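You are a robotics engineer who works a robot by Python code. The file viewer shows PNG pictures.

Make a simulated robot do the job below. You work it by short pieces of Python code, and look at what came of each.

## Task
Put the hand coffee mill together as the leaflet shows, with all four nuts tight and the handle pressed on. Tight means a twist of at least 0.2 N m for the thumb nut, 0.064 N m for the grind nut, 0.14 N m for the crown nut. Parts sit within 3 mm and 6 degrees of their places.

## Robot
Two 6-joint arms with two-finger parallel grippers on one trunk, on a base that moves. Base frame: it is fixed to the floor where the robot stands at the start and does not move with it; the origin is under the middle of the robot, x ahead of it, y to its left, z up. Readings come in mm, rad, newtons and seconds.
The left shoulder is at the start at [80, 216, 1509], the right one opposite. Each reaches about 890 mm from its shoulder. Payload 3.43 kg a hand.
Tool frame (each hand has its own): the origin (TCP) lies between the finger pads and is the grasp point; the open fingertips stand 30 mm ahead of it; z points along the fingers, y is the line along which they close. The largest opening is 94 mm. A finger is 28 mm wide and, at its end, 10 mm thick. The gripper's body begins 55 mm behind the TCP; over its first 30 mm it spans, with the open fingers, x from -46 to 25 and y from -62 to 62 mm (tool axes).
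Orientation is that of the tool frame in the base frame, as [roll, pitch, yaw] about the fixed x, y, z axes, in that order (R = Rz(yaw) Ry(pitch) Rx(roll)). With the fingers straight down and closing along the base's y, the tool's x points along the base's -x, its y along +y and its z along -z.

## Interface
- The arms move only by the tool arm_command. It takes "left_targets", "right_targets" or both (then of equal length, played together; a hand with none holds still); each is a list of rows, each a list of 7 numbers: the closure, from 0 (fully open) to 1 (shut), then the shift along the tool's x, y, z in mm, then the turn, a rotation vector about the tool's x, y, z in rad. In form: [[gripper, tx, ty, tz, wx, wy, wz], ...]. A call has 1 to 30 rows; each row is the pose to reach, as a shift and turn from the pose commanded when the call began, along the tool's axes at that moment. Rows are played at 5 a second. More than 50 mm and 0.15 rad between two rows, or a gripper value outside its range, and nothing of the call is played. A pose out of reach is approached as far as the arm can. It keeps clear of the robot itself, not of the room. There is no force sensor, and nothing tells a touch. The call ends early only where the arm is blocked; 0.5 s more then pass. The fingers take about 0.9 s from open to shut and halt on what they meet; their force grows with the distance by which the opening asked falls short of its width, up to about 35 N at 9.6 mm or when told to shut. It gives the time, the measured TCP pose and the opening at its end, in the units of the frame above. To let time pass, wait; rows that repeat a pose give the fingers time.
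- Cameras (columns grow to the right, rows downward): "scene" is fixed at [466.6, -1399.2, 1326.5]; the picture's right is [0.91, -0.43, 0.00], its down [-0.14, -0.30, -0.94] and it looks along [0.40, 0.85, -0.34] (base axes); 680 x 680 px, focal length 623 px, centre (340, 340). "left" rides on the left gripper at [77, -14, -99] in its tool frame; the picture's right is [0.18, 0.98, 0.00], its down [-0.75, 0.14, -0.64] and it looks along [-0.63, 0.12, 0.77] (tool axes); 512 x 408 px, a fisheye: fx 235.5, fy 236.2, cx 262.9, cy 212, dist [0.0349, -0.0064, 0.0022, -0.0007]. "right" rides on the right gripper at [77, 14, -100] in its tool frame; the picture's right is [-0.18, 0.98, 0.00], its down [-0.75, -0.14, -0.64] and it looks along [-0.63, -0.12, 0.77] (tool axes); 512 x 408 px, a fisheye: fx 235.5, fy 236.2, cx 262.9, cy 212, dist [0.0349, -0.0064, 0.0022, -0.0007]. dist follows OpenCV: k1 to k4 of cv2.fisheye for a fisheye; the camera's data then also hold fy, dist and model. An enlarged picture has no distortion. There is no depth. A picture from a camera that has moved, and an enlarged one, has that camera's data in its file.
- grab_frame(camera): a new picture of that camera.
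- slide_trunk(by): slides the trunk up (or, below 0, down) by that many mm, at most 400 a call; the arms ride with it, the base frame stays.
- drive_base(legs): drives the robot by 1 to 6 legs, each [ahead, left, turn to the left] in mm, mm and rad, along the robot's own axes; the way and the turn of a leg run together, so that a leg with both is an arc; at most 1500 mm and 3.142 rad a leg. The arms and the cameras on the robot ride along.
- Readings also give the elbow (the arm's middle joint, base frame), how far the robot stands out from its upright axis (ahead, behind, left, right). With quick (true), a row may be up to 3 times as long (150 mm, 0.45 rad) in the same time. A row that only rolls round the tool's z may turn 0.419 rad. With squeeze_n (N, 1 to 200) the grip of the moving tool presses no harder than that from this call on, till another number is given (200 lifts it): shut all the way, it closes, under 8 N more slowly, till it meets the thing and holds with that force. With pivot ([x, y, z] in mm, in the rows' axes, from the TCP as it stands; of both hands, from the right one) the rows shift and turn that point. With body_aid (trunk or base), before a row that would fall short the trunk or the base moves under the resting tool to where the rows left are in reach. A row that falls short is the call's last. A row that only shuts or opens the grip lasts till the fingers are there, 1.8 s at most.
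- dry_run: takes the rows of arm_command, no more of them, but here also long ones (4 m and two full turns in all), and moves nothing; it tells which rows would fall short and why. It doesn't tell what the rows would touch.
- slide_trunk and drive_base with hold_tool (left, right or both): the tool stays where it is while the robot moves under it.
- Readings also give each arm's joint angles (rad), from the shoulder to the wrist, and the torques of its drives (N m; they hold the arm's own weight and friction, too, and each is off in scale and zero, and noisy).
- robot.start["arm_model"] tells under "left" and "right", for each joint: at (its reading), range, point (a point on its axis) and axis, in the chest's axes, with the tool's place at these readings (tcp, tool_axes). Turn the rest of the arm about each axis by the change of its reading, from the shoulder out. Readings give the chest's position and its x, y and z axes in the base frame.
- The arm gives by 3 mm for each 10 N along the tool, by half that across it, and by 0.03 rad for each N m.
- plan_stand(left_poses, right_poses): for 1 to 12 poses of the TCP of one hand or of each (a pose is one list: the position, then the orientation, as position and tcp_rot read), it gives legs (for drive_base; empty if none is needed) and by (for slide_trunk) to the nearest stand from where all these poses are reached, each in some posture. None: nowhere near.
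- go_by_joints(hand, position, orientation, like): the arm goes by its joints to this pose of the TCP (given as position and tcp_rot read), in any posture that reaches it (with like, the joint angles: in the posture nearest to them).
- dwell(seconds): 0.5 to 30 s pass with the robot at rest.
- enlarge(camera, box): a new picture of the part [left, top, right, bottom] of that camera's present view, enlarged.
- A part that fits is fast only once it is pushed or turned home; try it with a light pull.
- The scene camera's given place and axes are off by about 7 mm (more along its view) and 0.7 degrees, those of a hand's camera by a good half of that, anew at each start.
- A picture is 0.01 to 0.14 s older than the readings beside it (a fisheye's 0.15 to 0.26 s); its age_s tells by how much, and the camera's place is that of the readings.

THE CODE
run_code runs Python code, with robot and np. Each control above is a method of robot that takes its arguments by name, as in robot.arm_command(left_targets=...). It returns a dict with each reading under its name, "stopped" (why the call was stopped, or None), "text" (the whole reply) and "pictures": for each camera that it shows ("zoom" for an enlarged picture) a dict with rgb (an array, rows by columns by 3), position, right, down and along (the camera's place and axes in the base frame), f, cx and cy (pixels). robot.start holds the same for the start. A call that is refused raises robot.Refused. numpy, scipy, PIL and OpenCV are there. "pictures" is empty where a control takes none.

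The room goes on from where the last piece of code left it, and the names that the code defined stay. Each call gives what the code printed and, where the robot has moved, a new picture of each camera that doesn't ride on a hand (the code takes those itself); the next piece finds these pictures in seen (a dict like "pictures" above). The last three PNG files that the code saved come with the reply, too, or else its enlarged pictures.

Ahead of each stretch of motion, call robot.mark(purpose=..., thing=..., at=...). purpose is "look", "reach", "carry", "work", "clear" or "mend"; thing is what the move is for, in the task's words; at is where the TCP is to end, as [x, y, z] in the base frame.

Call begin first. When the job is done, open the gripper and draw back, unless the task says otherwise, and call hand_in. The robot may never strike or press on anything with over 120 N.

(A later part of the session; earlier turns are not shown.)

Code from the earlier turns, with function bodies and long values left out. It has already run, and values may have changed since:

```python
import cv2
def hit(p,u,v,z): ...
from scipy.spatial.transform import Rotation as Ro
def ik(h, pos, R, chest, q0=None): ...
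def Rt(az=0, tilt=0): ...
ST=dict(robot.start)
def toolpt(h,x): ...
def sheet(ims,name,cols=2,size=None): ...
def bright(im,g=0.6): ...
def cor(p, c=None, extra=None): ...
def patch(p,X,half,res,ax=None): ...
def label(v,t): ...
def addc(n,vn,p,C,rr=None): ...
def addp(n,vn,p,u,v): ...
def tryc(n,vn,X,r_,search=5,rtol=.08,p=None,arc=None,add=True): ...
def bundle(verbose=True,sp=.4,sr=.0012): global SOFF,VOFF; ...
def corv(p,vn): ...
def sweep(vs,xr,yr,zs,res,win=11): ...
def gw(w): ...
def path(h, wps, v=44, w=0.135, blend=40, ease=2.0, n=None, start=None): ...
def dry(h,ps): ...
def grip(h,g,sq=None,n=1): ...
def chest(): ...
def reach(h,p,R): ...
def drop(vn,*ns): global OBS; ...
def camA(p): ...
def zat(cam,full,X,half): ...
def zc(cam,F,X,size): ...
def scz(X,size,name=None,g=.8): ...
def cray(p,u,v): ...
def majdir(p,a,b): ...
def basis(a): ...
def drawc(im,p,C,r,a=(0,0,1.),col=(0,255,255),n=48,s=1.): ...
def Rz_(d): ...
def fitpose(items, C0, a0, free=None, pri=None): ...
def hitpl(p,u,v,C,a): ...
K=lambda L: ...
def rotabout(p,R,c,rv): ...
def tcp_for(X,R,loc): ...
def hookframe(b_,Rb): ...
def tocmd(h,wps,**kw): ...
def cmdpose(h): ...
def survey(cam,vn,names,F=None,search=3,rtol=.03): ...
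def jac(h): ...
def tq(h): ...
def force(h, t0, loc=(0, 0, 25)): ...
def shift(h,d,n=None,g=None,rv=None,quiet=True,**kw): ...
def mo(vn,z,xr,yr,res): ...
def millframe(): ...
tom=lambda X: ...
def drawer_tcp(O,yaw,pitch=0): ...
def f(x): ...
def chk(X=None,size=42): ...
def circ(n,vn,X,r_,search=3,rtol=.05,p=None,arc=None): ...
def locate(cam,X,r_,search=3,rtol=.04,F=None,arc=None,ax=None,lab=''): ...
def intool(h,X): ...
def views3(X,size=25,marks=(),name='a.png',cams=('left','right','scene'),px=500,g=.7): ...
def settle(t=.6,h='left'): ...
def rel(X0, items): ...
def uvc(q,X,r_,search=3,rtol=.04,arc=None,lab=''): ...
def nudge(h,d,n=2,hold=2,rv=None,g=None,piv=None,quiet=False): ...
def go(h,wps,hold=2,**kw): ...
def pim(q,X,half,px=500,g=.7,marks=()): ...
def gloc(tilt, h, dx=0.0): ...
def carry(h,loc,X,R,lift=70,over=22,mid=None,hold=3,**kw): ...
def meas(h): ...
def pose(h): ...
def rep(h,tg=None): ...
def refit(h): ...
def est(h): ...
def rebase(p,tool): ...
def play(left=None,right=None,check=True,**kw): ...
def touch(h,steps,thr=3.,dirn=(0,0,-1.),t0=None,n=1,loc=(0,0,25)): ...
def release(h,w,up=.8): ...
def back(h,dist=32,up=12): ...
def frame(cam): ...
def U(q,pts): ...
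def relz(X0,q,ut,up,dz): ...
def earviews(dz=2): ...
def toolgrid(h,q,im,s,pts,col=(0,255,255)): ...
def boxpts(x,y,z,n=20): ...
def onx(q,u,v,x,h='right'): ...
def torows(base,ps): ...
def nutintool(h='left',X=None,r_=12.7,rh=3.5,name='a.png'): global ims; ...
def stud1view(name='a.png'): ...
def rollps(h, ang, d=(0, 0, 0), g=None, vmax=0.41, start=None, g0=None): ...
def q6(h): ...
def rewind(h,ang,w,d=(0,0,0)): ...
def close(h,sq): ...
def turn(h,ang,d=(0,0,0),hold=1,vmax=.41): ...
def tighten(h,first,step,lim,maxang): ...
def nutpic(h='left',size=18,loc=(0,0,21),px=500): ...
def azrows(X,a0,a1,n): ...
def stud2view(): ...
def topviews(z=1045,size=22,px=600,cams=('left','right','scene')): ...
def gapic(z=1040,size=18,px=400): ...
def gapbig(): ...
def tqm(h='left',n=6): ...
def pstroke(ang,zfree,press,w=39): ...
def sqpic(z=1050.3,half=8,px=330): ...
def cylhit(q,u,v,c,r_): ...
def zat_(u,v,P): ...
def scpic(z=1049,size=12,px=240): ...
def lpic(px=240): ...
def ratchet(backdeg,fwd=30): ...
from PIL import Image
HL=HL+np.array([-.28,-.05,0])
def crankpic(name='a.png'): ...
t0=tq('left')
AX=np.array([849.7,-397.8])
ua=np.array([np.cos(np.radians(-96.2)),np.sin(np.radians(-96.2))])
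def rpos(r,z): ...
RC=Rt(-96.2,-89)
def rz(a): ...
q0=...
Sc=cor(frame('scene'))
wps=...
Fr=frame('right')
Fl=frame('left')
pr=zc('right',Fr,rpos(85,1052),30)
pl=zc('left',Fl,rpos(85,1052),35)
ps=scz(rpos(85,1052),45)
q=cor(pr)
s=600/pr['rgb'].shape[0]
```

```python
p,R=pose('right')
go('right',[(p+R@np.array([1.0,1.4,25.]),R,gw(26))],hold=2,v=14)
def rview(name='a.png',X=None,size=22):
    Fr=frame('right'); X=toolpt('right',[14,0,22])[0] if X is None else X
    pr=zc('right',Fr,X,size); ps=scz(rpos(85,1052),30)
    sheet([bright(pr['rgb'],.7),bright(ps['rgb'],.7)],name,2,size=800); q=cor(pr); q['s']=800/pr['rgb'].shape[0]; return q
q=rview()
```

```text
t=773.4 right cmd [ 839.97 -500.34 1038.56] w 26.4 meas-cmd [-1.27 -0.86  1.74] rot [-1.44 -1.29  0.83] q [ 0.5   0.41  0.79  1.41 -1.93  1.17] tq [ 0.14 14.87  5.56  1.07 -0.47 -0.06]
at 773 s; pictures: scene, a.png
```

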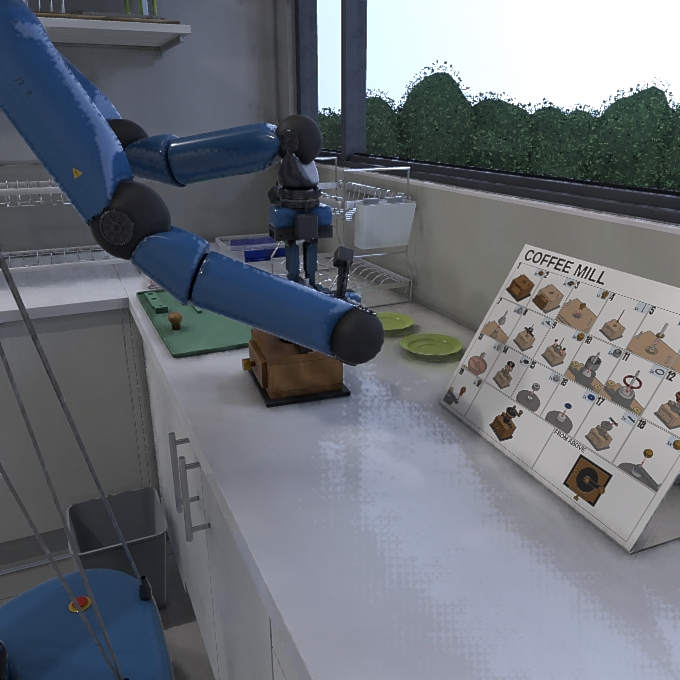

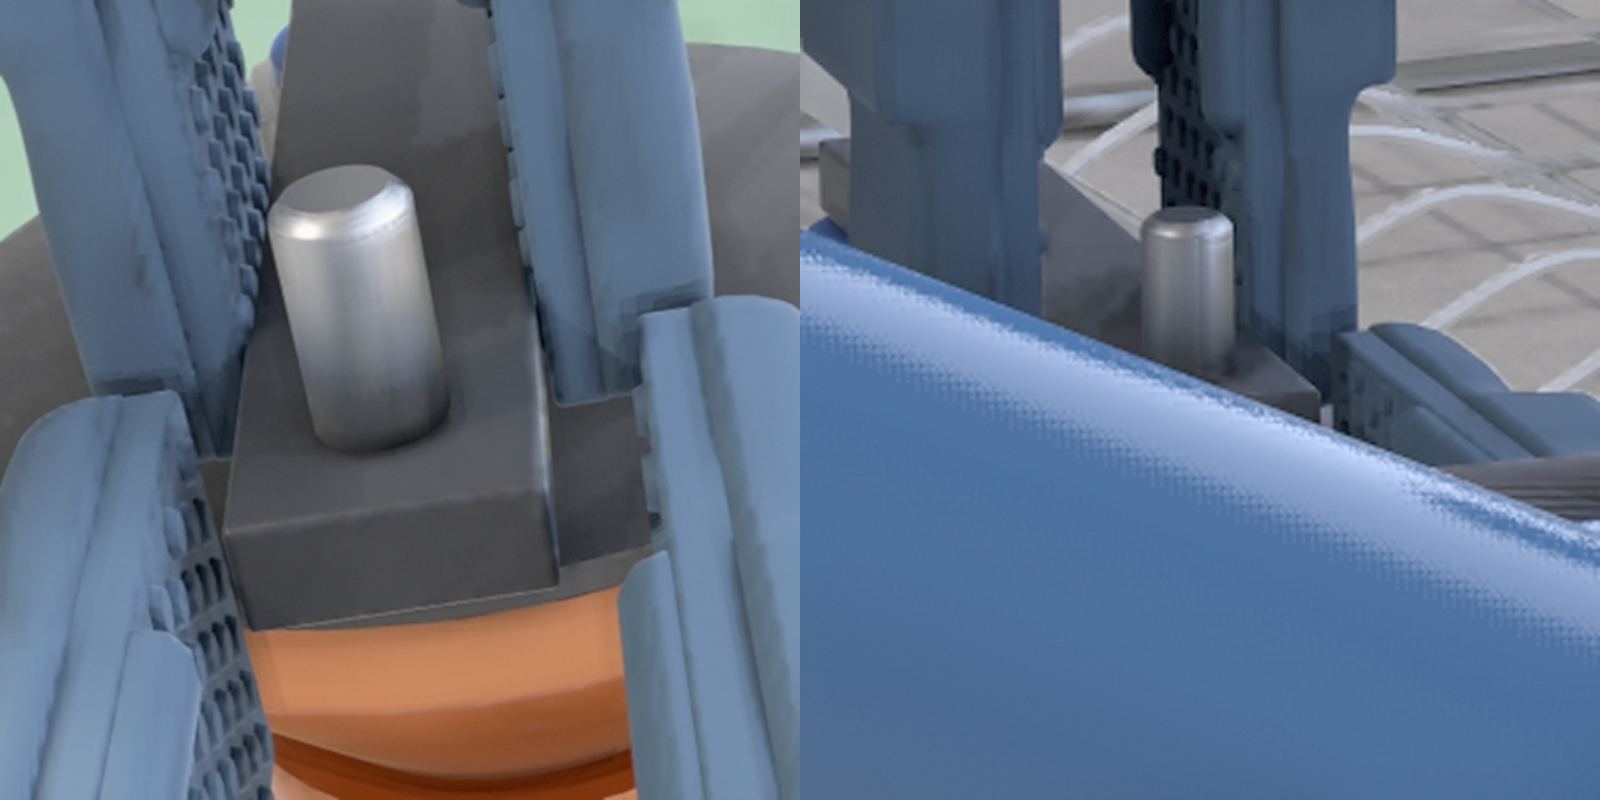

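```python
s=q['s']
for z in (1050,1051,1052,1053,1054):
    a=hit(q,222.5/s,530/s,z); b=hit(q,544/s,481/s,z); 
    print(z,'w %.2f'%np.linalg.norm(a-b),'end',intool('right',(a+b)/2))
for u in [(176,391),(638,316)]:
    print(intool('right',hitpl(q,u[0]/s,u[1]/s,toolpt('right',[0,0,30])[0],pose('right')[1][:,2])))
# scene view: crank's far top corner and the finger's top corner
ps=cor(scz(rpos(85,1052),30)); s2=800/ps['rgb'].shape[0]
n=pose('right')[1][:,1]; O=pose('right')[0]
print(intool('right',hitpl(ps,521/s2,387/s2,O+n*(9-1.3),n)), intool('right',hitpl(ps,537/s2,335/s2,O+n*14.1,n)))
```

```text
1050 w 18.22 end [11.71 -1.41 15.82]
1051 w 17.94 end [12.68 -1.19 14.09]
1052 w 17.67 end [13.65 -0.97 12.36]
1053 w 17.40 end [14.62 -0.75 10.63]
1054 w 17.12 end [15.59 -0.53  8.91]
[ 13.62 -14.02  30.  ]
[13.69 14.05 30.  ]
[14.92  7.7  12.7 ] [15.12 14.1  29.06]
at 773 s; pictures: 1843_zoom.png
```

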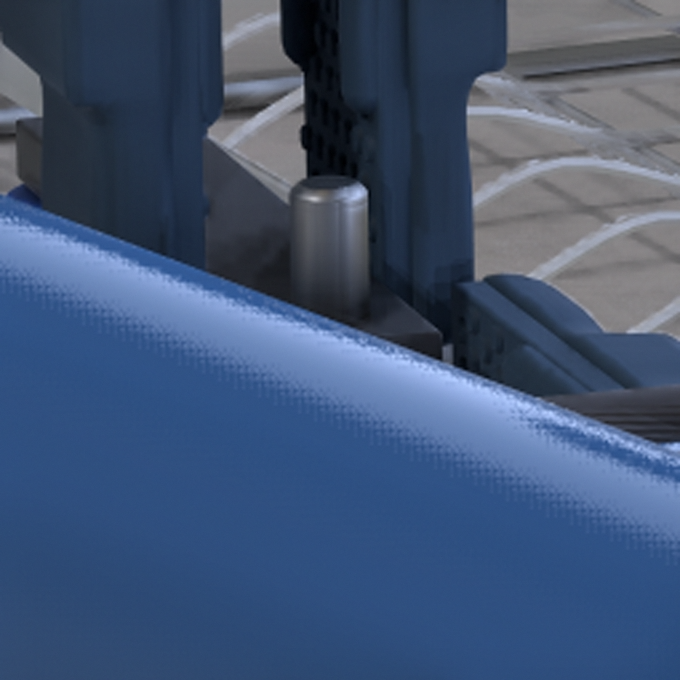

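```python
p,R=pose('right'); tr0=tq('right')
shift('right',R@np.array([-1.2,-1.2,.5]),n=1)
close('right',25); settle(.5,'right')
print('left F',force('left',t0,loc=HL),'right F',force('right',tr0))
q=rview()
```

```text
t=775.7 right cmd [ 838.83 -499.73 1037.35] w 17.4 meas-cmd [-1.13  0.93  0.75] rot [-3.25  0.96 -4.  ] q [ 0.5   0.41  0.8   1.41 -1.93  1.18] tq [-0.54 14.95  5.67  1.41 -1.17 -0.06]
left F [-1.84  0.26  1.61] right F [ 1.99 -1.45 -2.67]
at 776 s; pictures: scene, a.png
```

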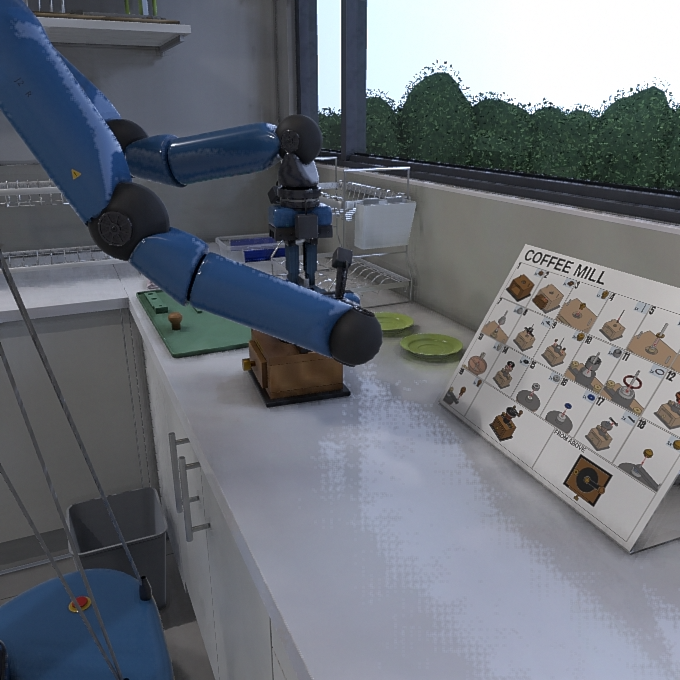

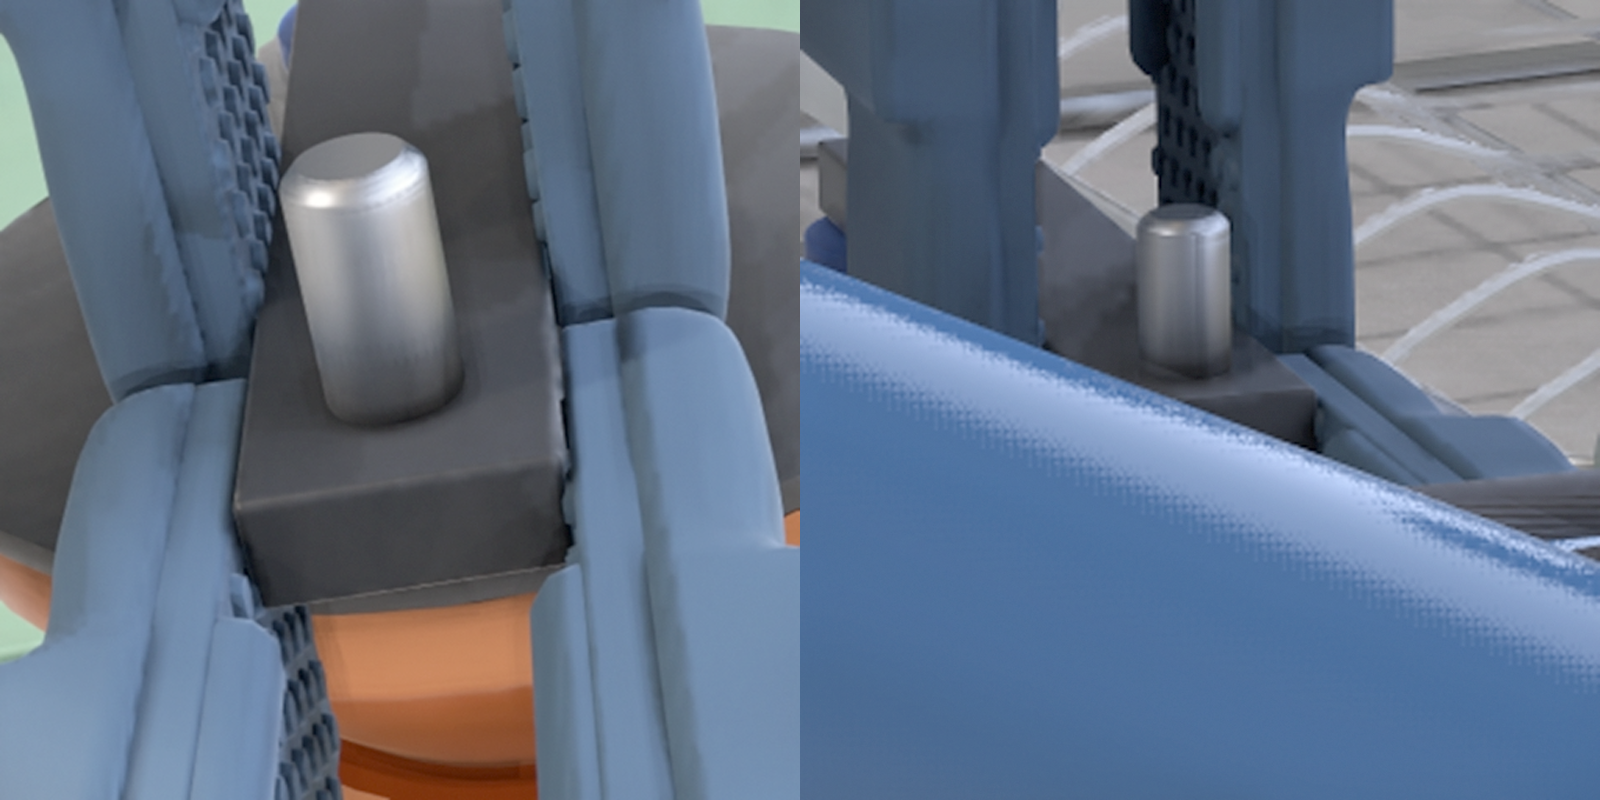

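```python
RN=Rt(-8,12)
LN=np.array([3.,0,24.5])   # middle of the knurl in tool axes
KN=np.array([878.6,252.2,864.0])
tgN=tcp_for(KN,RN,LN); print(tgN,reach('left',tgN,RN),'lowest corner',(tgN+RN@[14,0,30]))
robot.mark(purpose='clear',thing='crank',at=[844.5,-452,1108])
p,R=pose('left'); release('left',32,up=0)
print('right F',force('right',tr0))
robot.mark(purpose='reach',thing='crown nut',at=[float(x) for x in tgN])
go('left',[((p[0],p[1],1108),None,gw(34)),((862,-400,1110),Rt(-90,2),gw(34)),((870,-300,1098),Rt(-75,4),gw(36)),((855,-100,1020),Rt(-48,8),gw(38)),(tgN+[-4,-25,55],RN,gw(38)),(tgN+[0,0,40],RN,gw(38)),(tgN+[0,0,22],RN,gw(38))],hold=2,blend=25)
F=frame('left'); ims=[]
C1=locate('left',np.array([878.6,252.2,873.8]),6.0,F=F,rtol=.08); C2=locate('left',np.array([878.6,252.2,867.5]),12.0,F=F,rtol=.05)
pl=zc('left',F,KN,34); Fr=frame('right'); pr=zc('right',Fr,rpos(20,1055),28)
sheet([cv2.resize(bright(pl['rgb'],.7),(600,600),interpolation=cv2.INTER_CUBIC),np.vstack(ims),cv2.resize(bright(pr['rgb'],.7),(600,600),interpolation=cv2.INTER_CUBIC)],'a.png',3)
```

```text
[876.46 252.5  888.59] (array([ 0.64,  0.61,  0.  ,  0.61,  0.17, -1.08, -0.84]), 0.0) lowest corner [869.08 253.54 856.33]
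right F [-0.22 -0.26 -0.26]
t=781.3 left cmd [876.46 252.5  910.59] w 37.5 meas-cmd [ 0.54 -0.2  -0.79] rot [-2.19 -4.29 -5.3 ] q [ 0.64  0.56  0.76  0.16 -1.18 -0.83] tq [ 0.13 15.9   7.93  0.06  0.17  0.01]
at 782 s; pictures: scene, a.png
```

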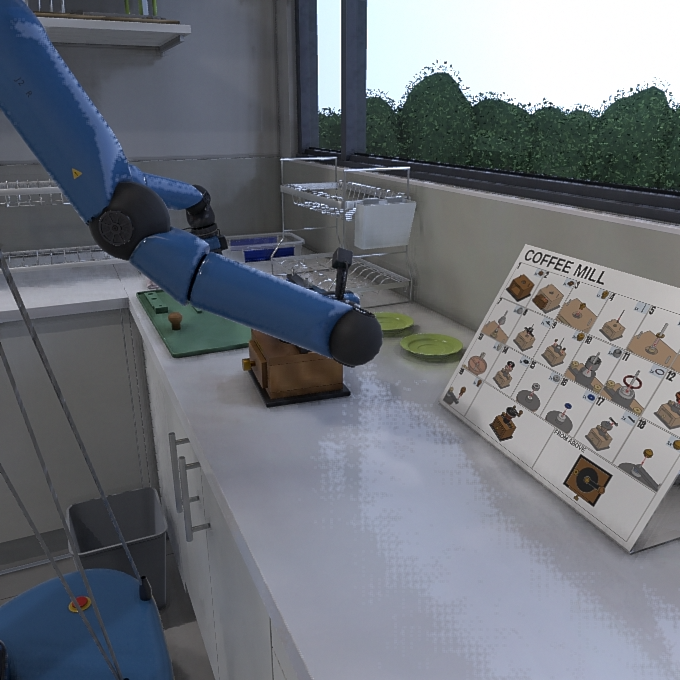

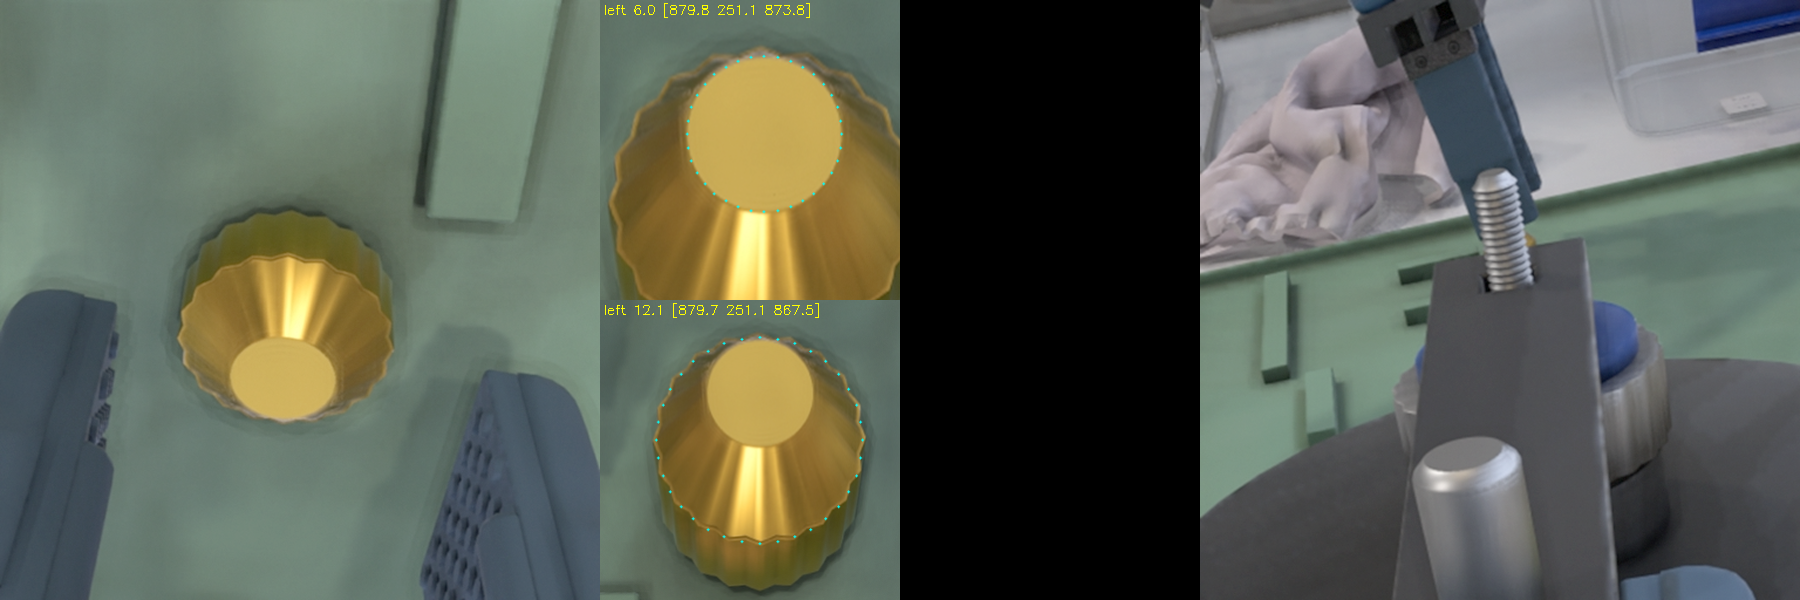

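```python
KN=np.array([879.0,251.2,864.0]); LN=np.array([2.5,0,25.6]); tgN=tcp_for(KN,RN,LN)
t0=tq('left')
go('left',[(tgN,RN,gw(34))],hold=1,v=16); print(force('left',t0))
close('left',20); settle(.5)
F=frame('left'); ims=[]
C1=locate('left',np.array([879,251.2,873.8]),6.0,F=F,rtol=.08); C2=locate('left',np.array([879,251.2,867.5]),12.0,F=F,rtol=.05)
pl=zc('left',F,KN,22)
sheet([cv2.resize(bright(pl['rgb'],.7),(600,600),interpolation=cv2.INTER_CUBIC),np.vstack(ims)],'a.png',2)
print(intool('left',C1),intool('left',C2))
```

```text
t=783.1 left cmd [876.15 251.6  889.56] w 34.4 meas-cmd [ 2.05 -0.9  -2.76] rot [-2.18 -4.3  -3.3 ] q [ 0.64  0.61  0.6   0.17 -1.07 -0.85] tq [ 0.38 16.52  7.61  0.09  0.14  0.01]
[ 0.31  0.02 -0.75]
t=785.8 left cmd [876.15 251.6  889.56] w 22.5 meas-cmd [ 0.55  0.3  -0.86] rot [-1.9  -2.32 -3.3 ] q [ 0.64  0.61  0.61  0.17 -1.07 -0.84] tq [ 0.23 16.06  7.1   0.13  0.21 -0.01]
[ 0.61 -0.28 15.98] [ 1.75 -0.37 22.18]
at 789 s; pictures: scene, a.png
```

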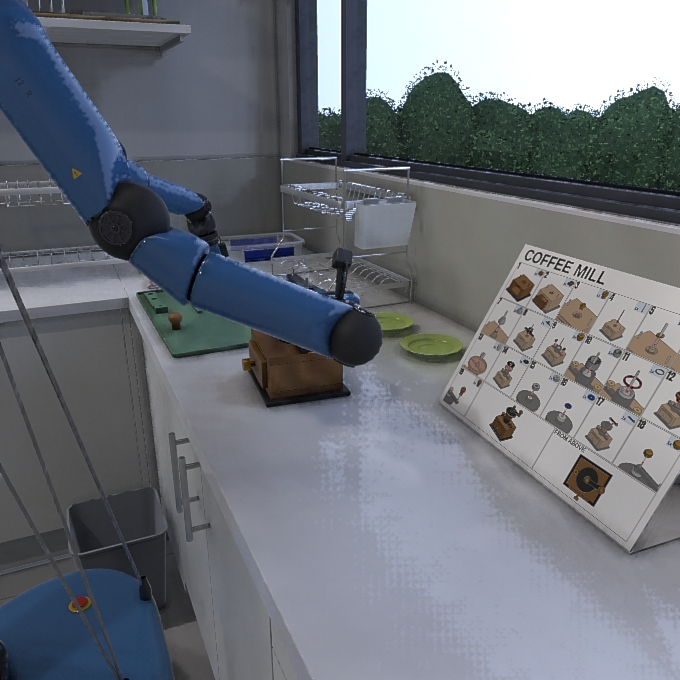

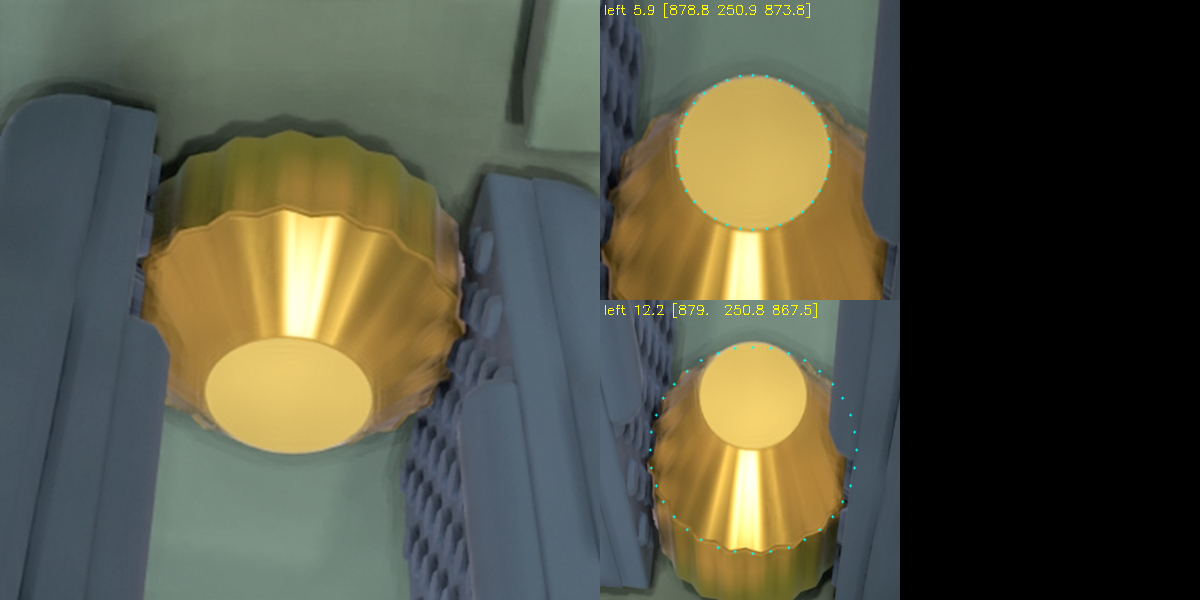

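```python
NB=intool('left',[878.85,250.85,853.9]); print(NB)
tg=tcp_for([849.9,-397.4,1068.],RN,NB); print(tg,reach('left',tg+[0,0,10],RN))
robot.mark(purpose='carry',thing='crown nut',at=[float(tg[0]),float(tg[1]),1092.])
p,R=pose('left')
go('left',[(p+[-3,-3,55],None),((850,-100,1030),RN),((858,-300,1104),RN),(tg+[0,10,12],RN),(tg+[0,0,9],RN),(tg,RN)],hold=3,blend=25)
P=views3(np.array([849.7,-397.8,1068.]),18,px=600)
```

```text
[ 4.7  -0.37 35.46]
[ 847.2  -396.65 1103.66] (array([-0.71,  0.53,  0.  ,  1.47, -0.12, -1.83,  0.53]), 0.0)
t=793.8 left cmd [ 847.2  -396.65 1103.66] w 22.5 meas-cmd [-2.2  -0.65  0.54] rot [-1.9  -2.32 -3.3 ] q [-0.71  0.52  1.46 -0.12 -1.8   0.54] tq [ 0.61 16.02  8.36 -0.26  0.17 -0.04]
at 794 s; pictures: scene, a.png
```

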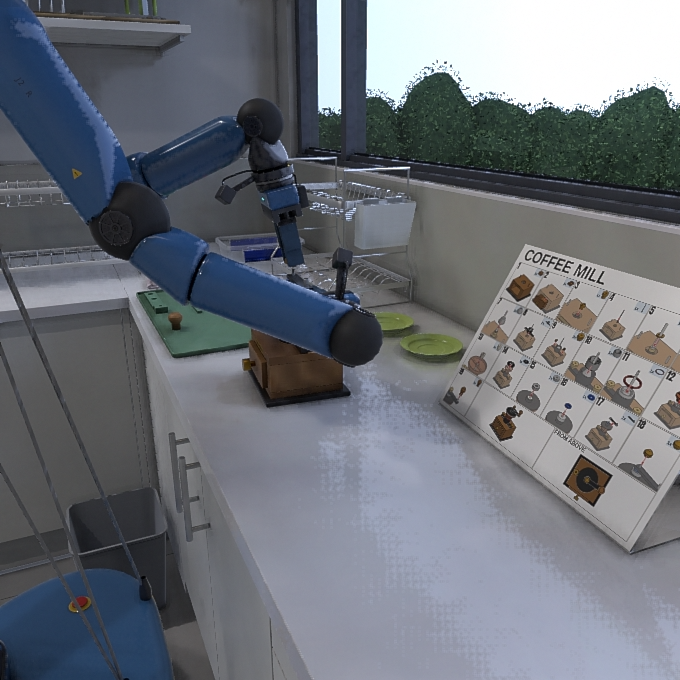

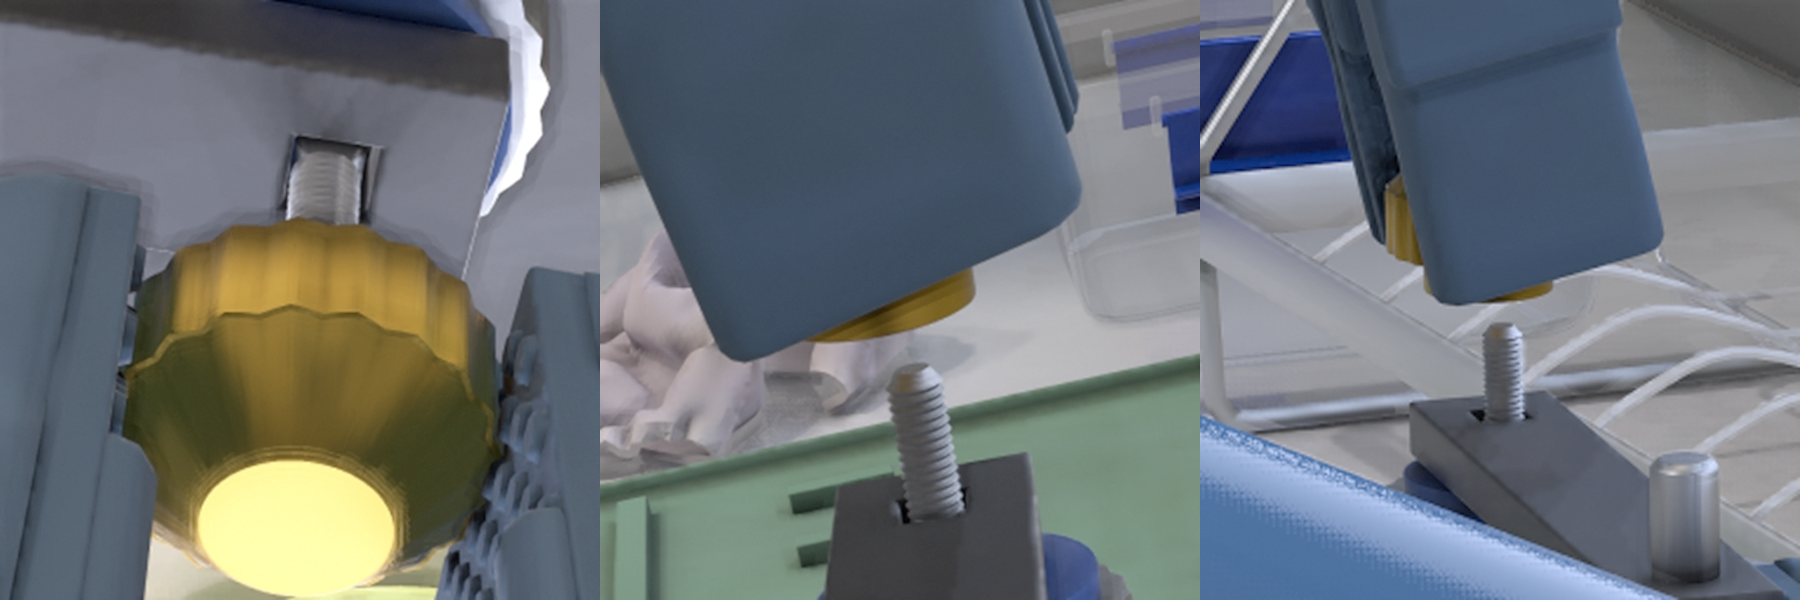

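```python
ql=P['left']; s=ql['s']; R=pose('left')[1]; nb=toolpt('left',NB)[0]
fw=np.array([np.cos(np.radians(-8)),np.sin(np.radians(-8)),0]); lat=np.array([-fw[1],fw[0],0])
th=hitpl(ql,324.5/s,205/s,nb+fw*2,fw); top=hit(ql,296.5/s,529/s,nb[2]+19.9)
print('thread',th,'nut top',top,'nb',nb,'lateral nut-thread',(top-th)@lat)
qs=P['scene']; s=qs['s']; v=nb-qs['position']; v[2]=0; v/=np.linalg.norm(v); rt=np.array([v[1],-v[0],0])
a=hitpl(qs,288.5/s,287/s,nb,v); b=hitpl(qs,303/s,327/s,nb,v); print('scene',(a-b)@rt,(a-b)[2],rt)
print(np.linalg.solve(np.array([lat[:2],rt[:2]]),[(top-th)@lat,(a-b)@rt]))
```

```text
thread [ 851.99 -396.9  1054.63] nut top [ 849.81 -397.27 1087.9 ] nb [ 849.9 -397.4 1068. ] lateral nut-thread -0.6639979711003491
scene -1.6224569644604279 5.064420508937019 [ 0.93 -0.36  0.  ]
[-1.89 -0.4 ]
at 794 s; pictures: none, as the robot has not moved
```

```python
nudge('left',[1.4,.2,-2.6],n=2,hold=2); t0=tq('left')
P=views3(np.array([849.7,-397.8,1068.]),18,px=600)
```

```text
t=795.0 left cmd [ 848.6  -396.45 1101.06] w 22.5 meas-cmd [-0.9   0.35 -0.46] rot [-1.9  -2.32 -3.3 ] q [-0.71  0.52  1.45 -0.12 -1.79  0.53] tq [ 0.81 16.52  7.83 -0.17  0.19 -0.06]
at 796 s; pictures: scene, a.png
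```

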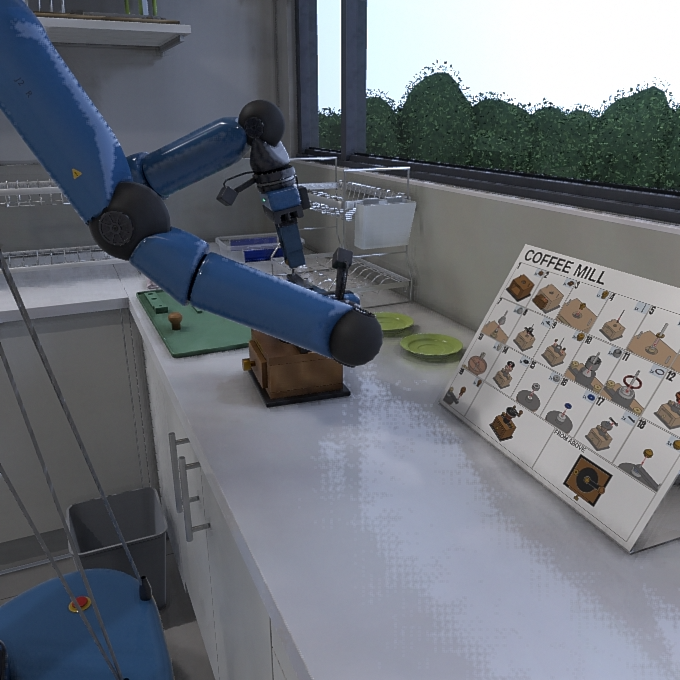

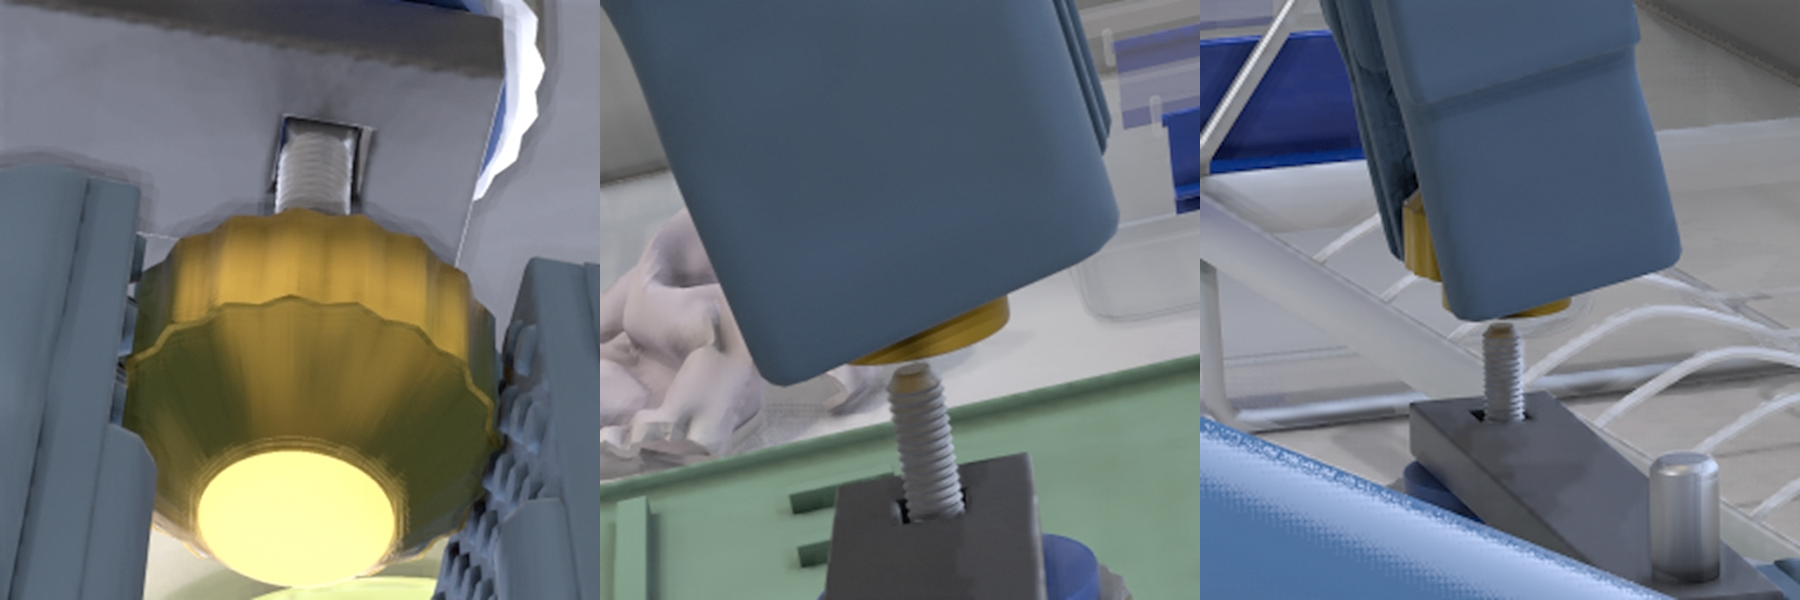

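```python
shift('left',[-.2,0,-4.5],n=2); Fz=force('left',t0,loc=NB); print(Fz,meas('left')[0])
if Fz[2]<2: touch('left',[2.5,2,1.5,1.5],thr=2.0,t0=t0,n=1,loc=NB)
P=views3(np.array([849.7,-397.8,1062.]),18,px=600)
```

```text
[-0.9  -0.22  1.17] [ 847.6 -396.2 1096.7]
  step 2.5 cmd [ 848.4  -396.45 1094.06] dev [-0.1  -0.75  1.44] F [-0.34  0.09  0.7 ]
  step 2 cmd [ 848.4  -396.45 1092.06] dev [-0.5  -0.75 -0.76] F [-0.03 -0.52 -0.49]
  step 1.5 cmd [ 848.4  -396.45 1090.56] dev [-0.4  -0.85  0.74] F [-1.75  0.7   3.86]
at 799 s; pictures: scene, a.png
```

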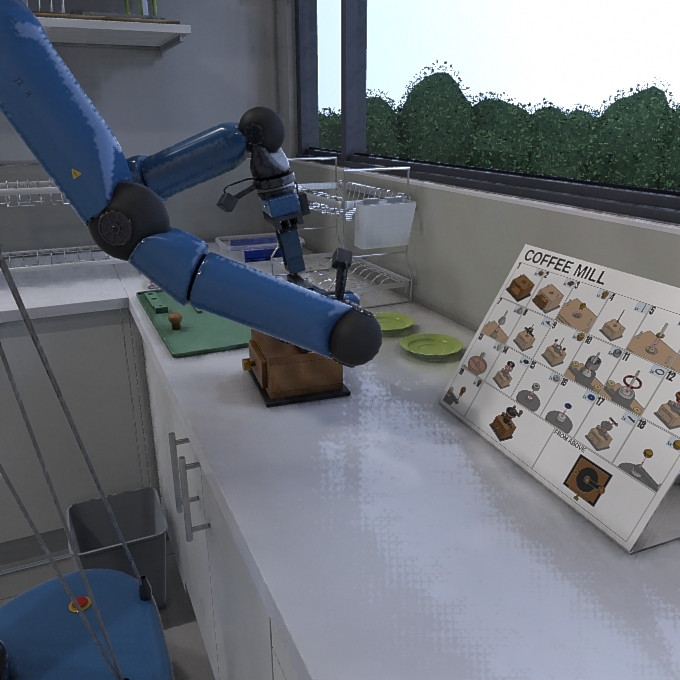

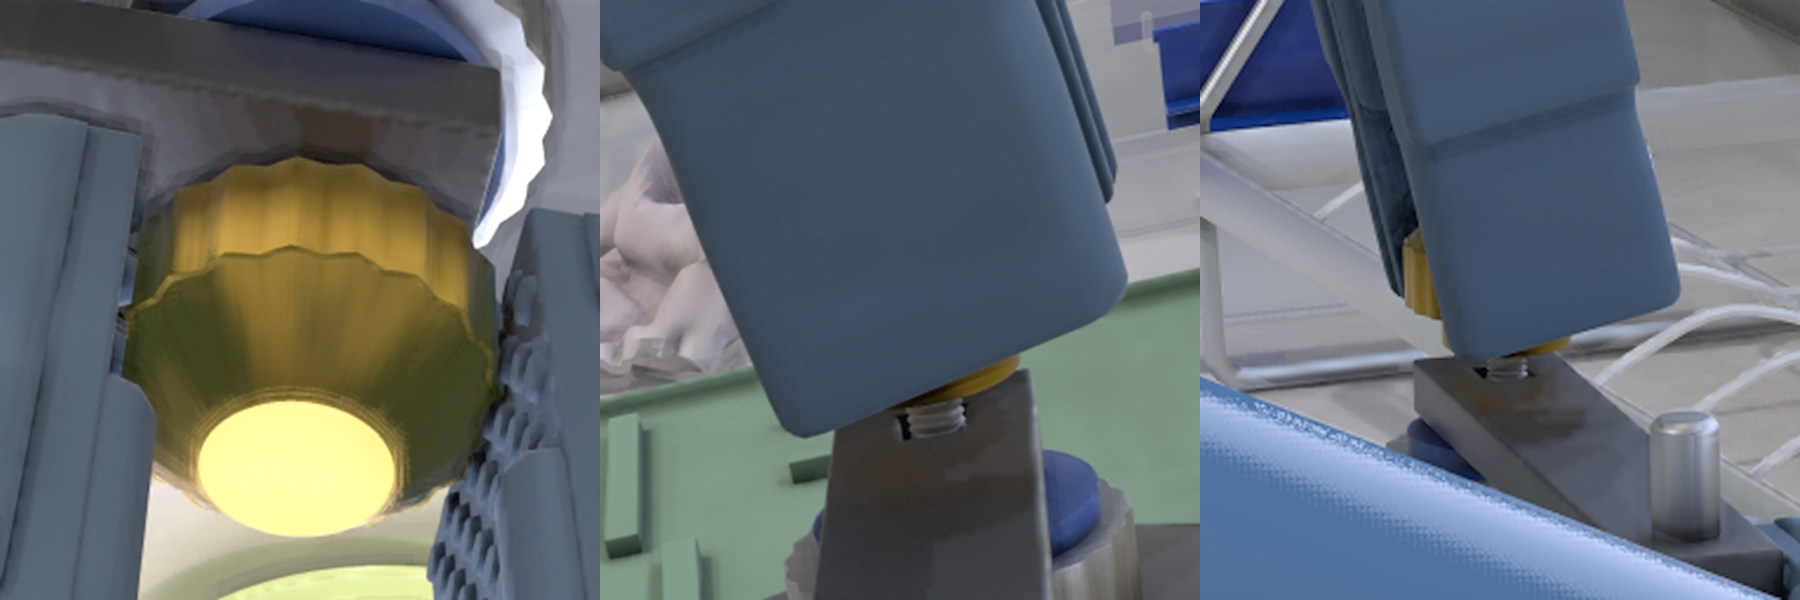

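```python
robot.mark(purpose='work',thing='crown nut',at=[849.8,-397.8,1091.])
release('left',36,up=1.0)
A0=np.array([849.8,-397.8,1091.2])
ps=path('left',[(A0,Rt(0,0),gw(36))],n=3)
ps+=rollps('left',-np.radians(124),start=(A0,Rt(0,0)),g=gw(36))
play(left=ps+[ps[-1]]*1)
def crownpic(name='a.png',zt=None):
    global ims
    F=frame('left'); ims=[]; zt=1075.6 if zt is None else zt; X=np.array([849.8,-397.8,zt])
    C1=locate('left',X,5.95,F=F,rtol=.06)
    pr=zc('right',frame('right'),np.array([849.7,-397.8,1060.]),18); ps_=scz(np.array([849.7,-397.8,1060.]),18)
    sheet([ims[0],bright(pr['rgb'],.7),bright(ps_['rgb'],.7)],name,3,size=600); print('top in tool',intool('left',C1),'base',C1); return C1
C1=crownpic()
```

```text
t=802.9 left cmd [ 849.8 -397.8 1091.2] w 35.5 meas-cmd [ 0.7 -0.8 -0.1] rot [ 2.55 -0.2   0.38] q [-0.67  0.63  1.24 -0.   -1.87  2.83] tq [ 0.39 17.06  8.36 -0.12  0.1  -0.02]
top in tool [-1.28 -0.65 15.6 ] base [ 849.62 -396.37 1075.6 ]
at 804 s; pictures: scene, a.png
```

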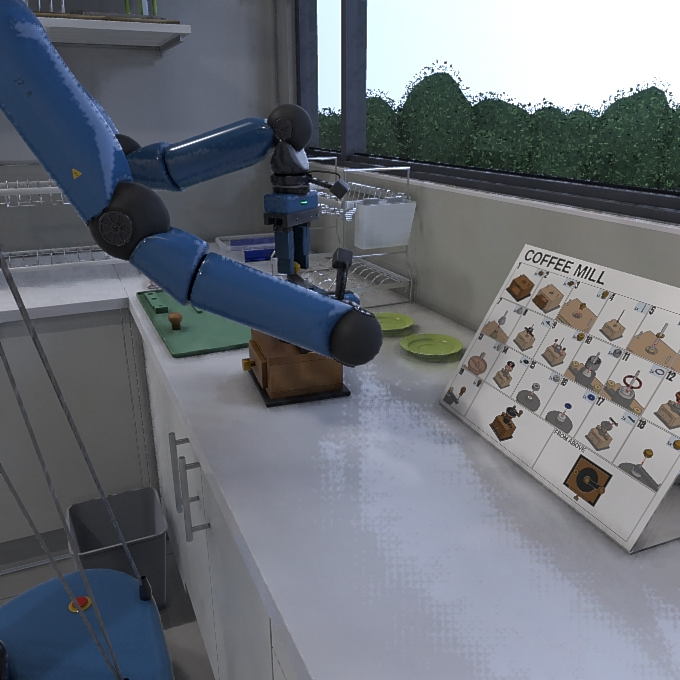

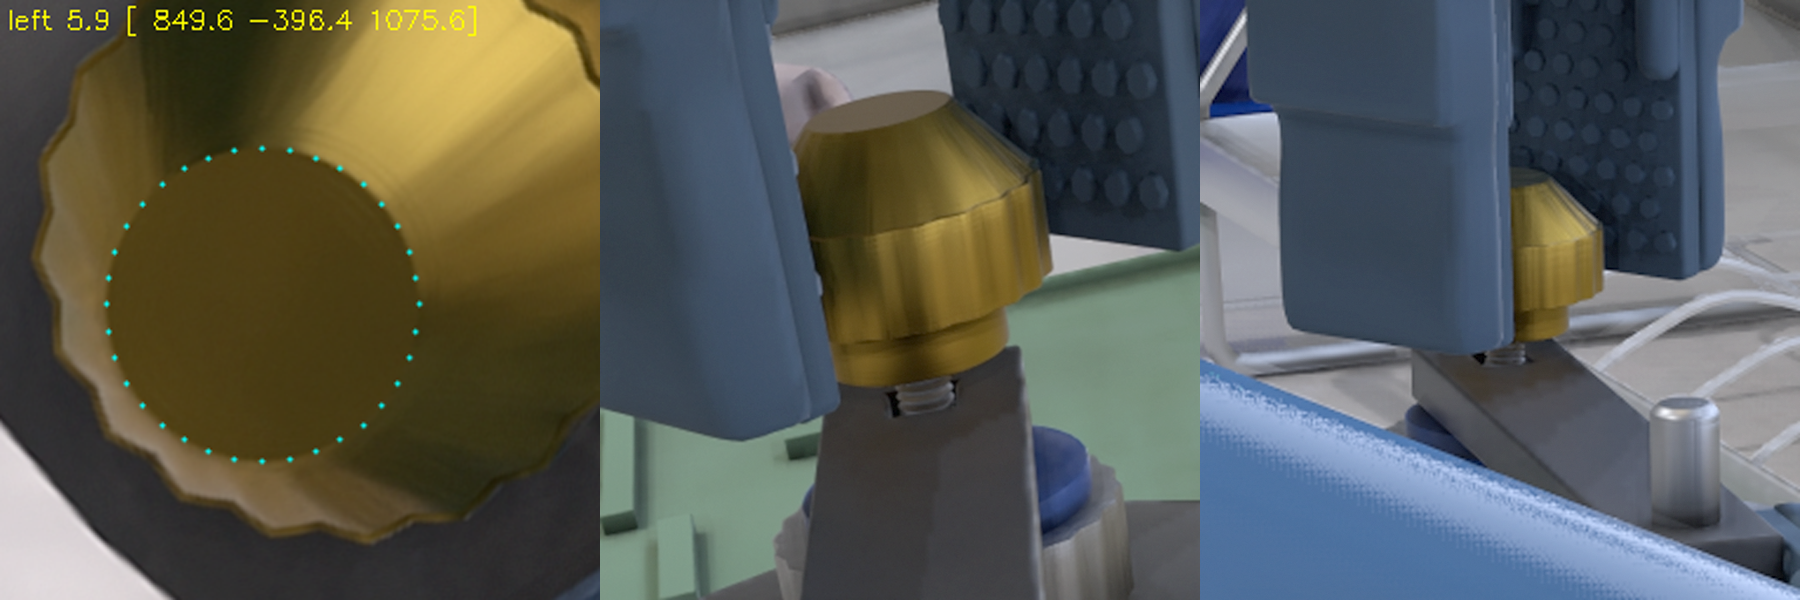

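```python
shift('left',[-.3,.8,-1.0],n=1)
close('left',25)
t0=tq('left'); tr1=tq('right')
turn('left',5.70,d=(0,0,-1.1))
print(force('left',t0),'right',force('right',tr1),force('right',tr0))
C1=crownpic()
```

```text
t=810.9 left cmd [ 849.5 -397.  1089.1] w 22.3 meas-cmd [-1.   1.1 -1. ] rot [ 0.16 -1.15 -4.8 ] q [-0.67  0.62  1.25 -0.   -1.87 -2.87] tq [ 1.   16.83  8.37 -0.31 -0.43 -0.03]
[ 0.41 -1.56  1.78] right [-0.42  0.6   0.06] [-0.79  0.03 -0.21]
top in tool [ 0.46 -0.22 13.5 ] base [ 850.01 -396.97 1075.6 ]
at 811 s; pictures: scene, a.png
```

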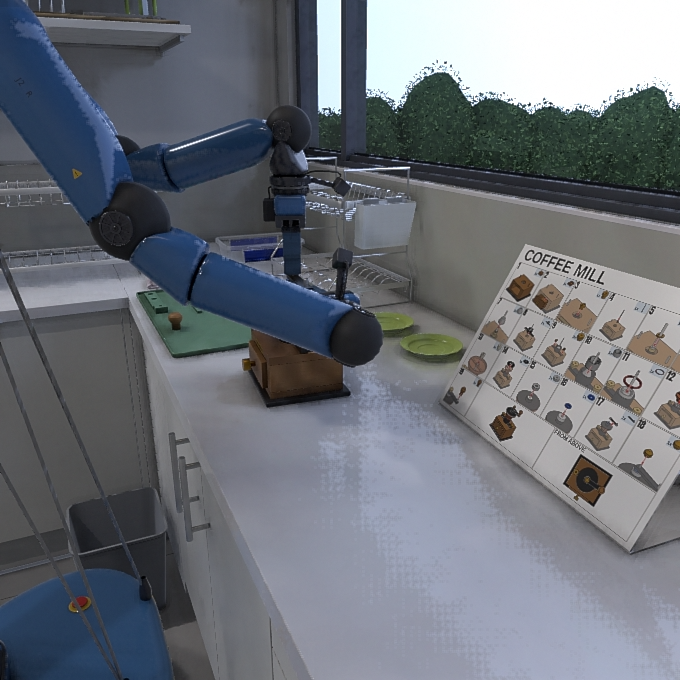

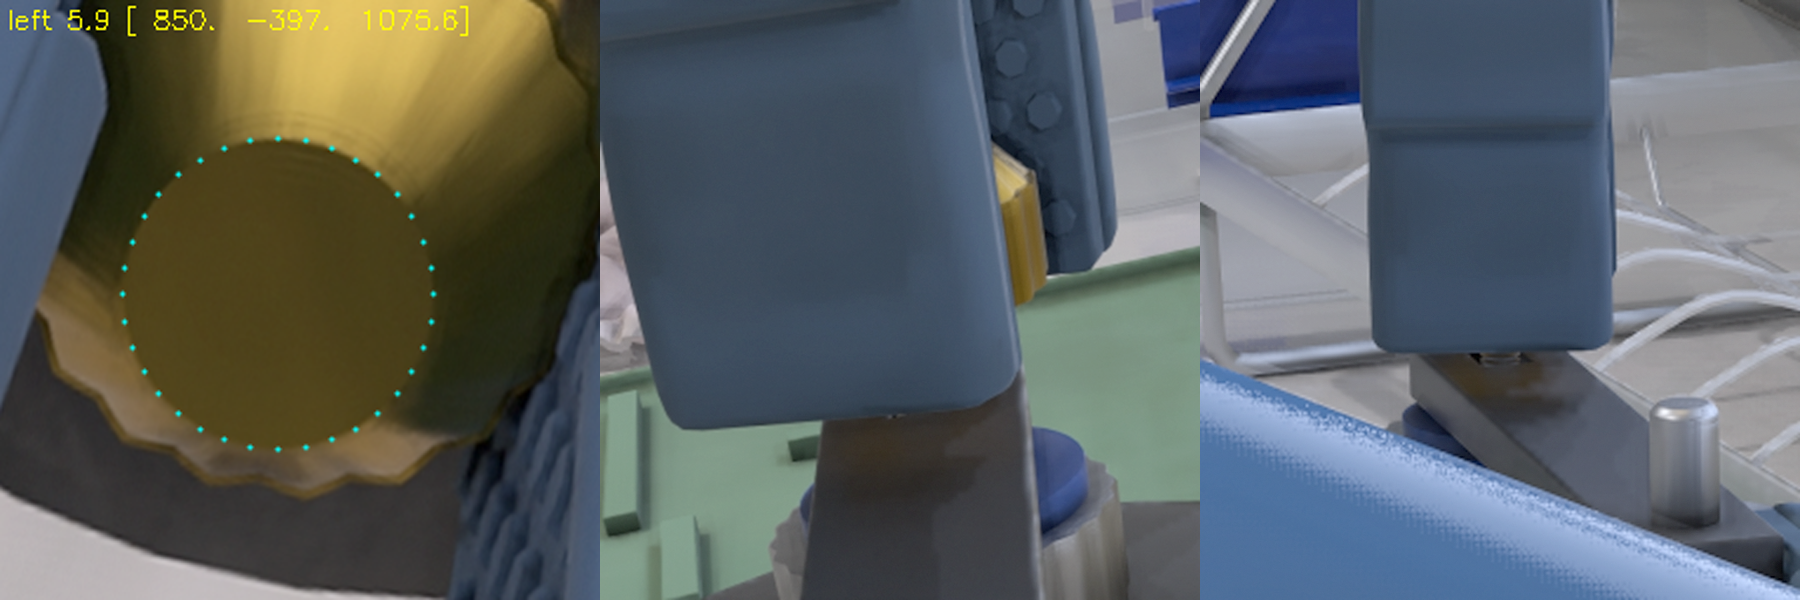

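```python
rewind('left',5.70,35,d=(.3,-.3,0.3))
C1=crownpic(zt=1074.9); rep('left')
```

```text
top in tool [-0.22  0.57 14.5 ] base [ 849.21 -397.44 1074.9 ]
t=816.2 left cmd [ 849.8 -397.3 1089.4] w 34.6 meas-cmd [0.1 0.5 0.5] rot [-0.89  1.32  5.38] q [-0.66  0.63  1.24  0.   -1.87  2.84] tq [ 0.31 16.67  7.83 -0.09 -0.01 -0.09]
at 817 s; pictures: scene, a.png
```

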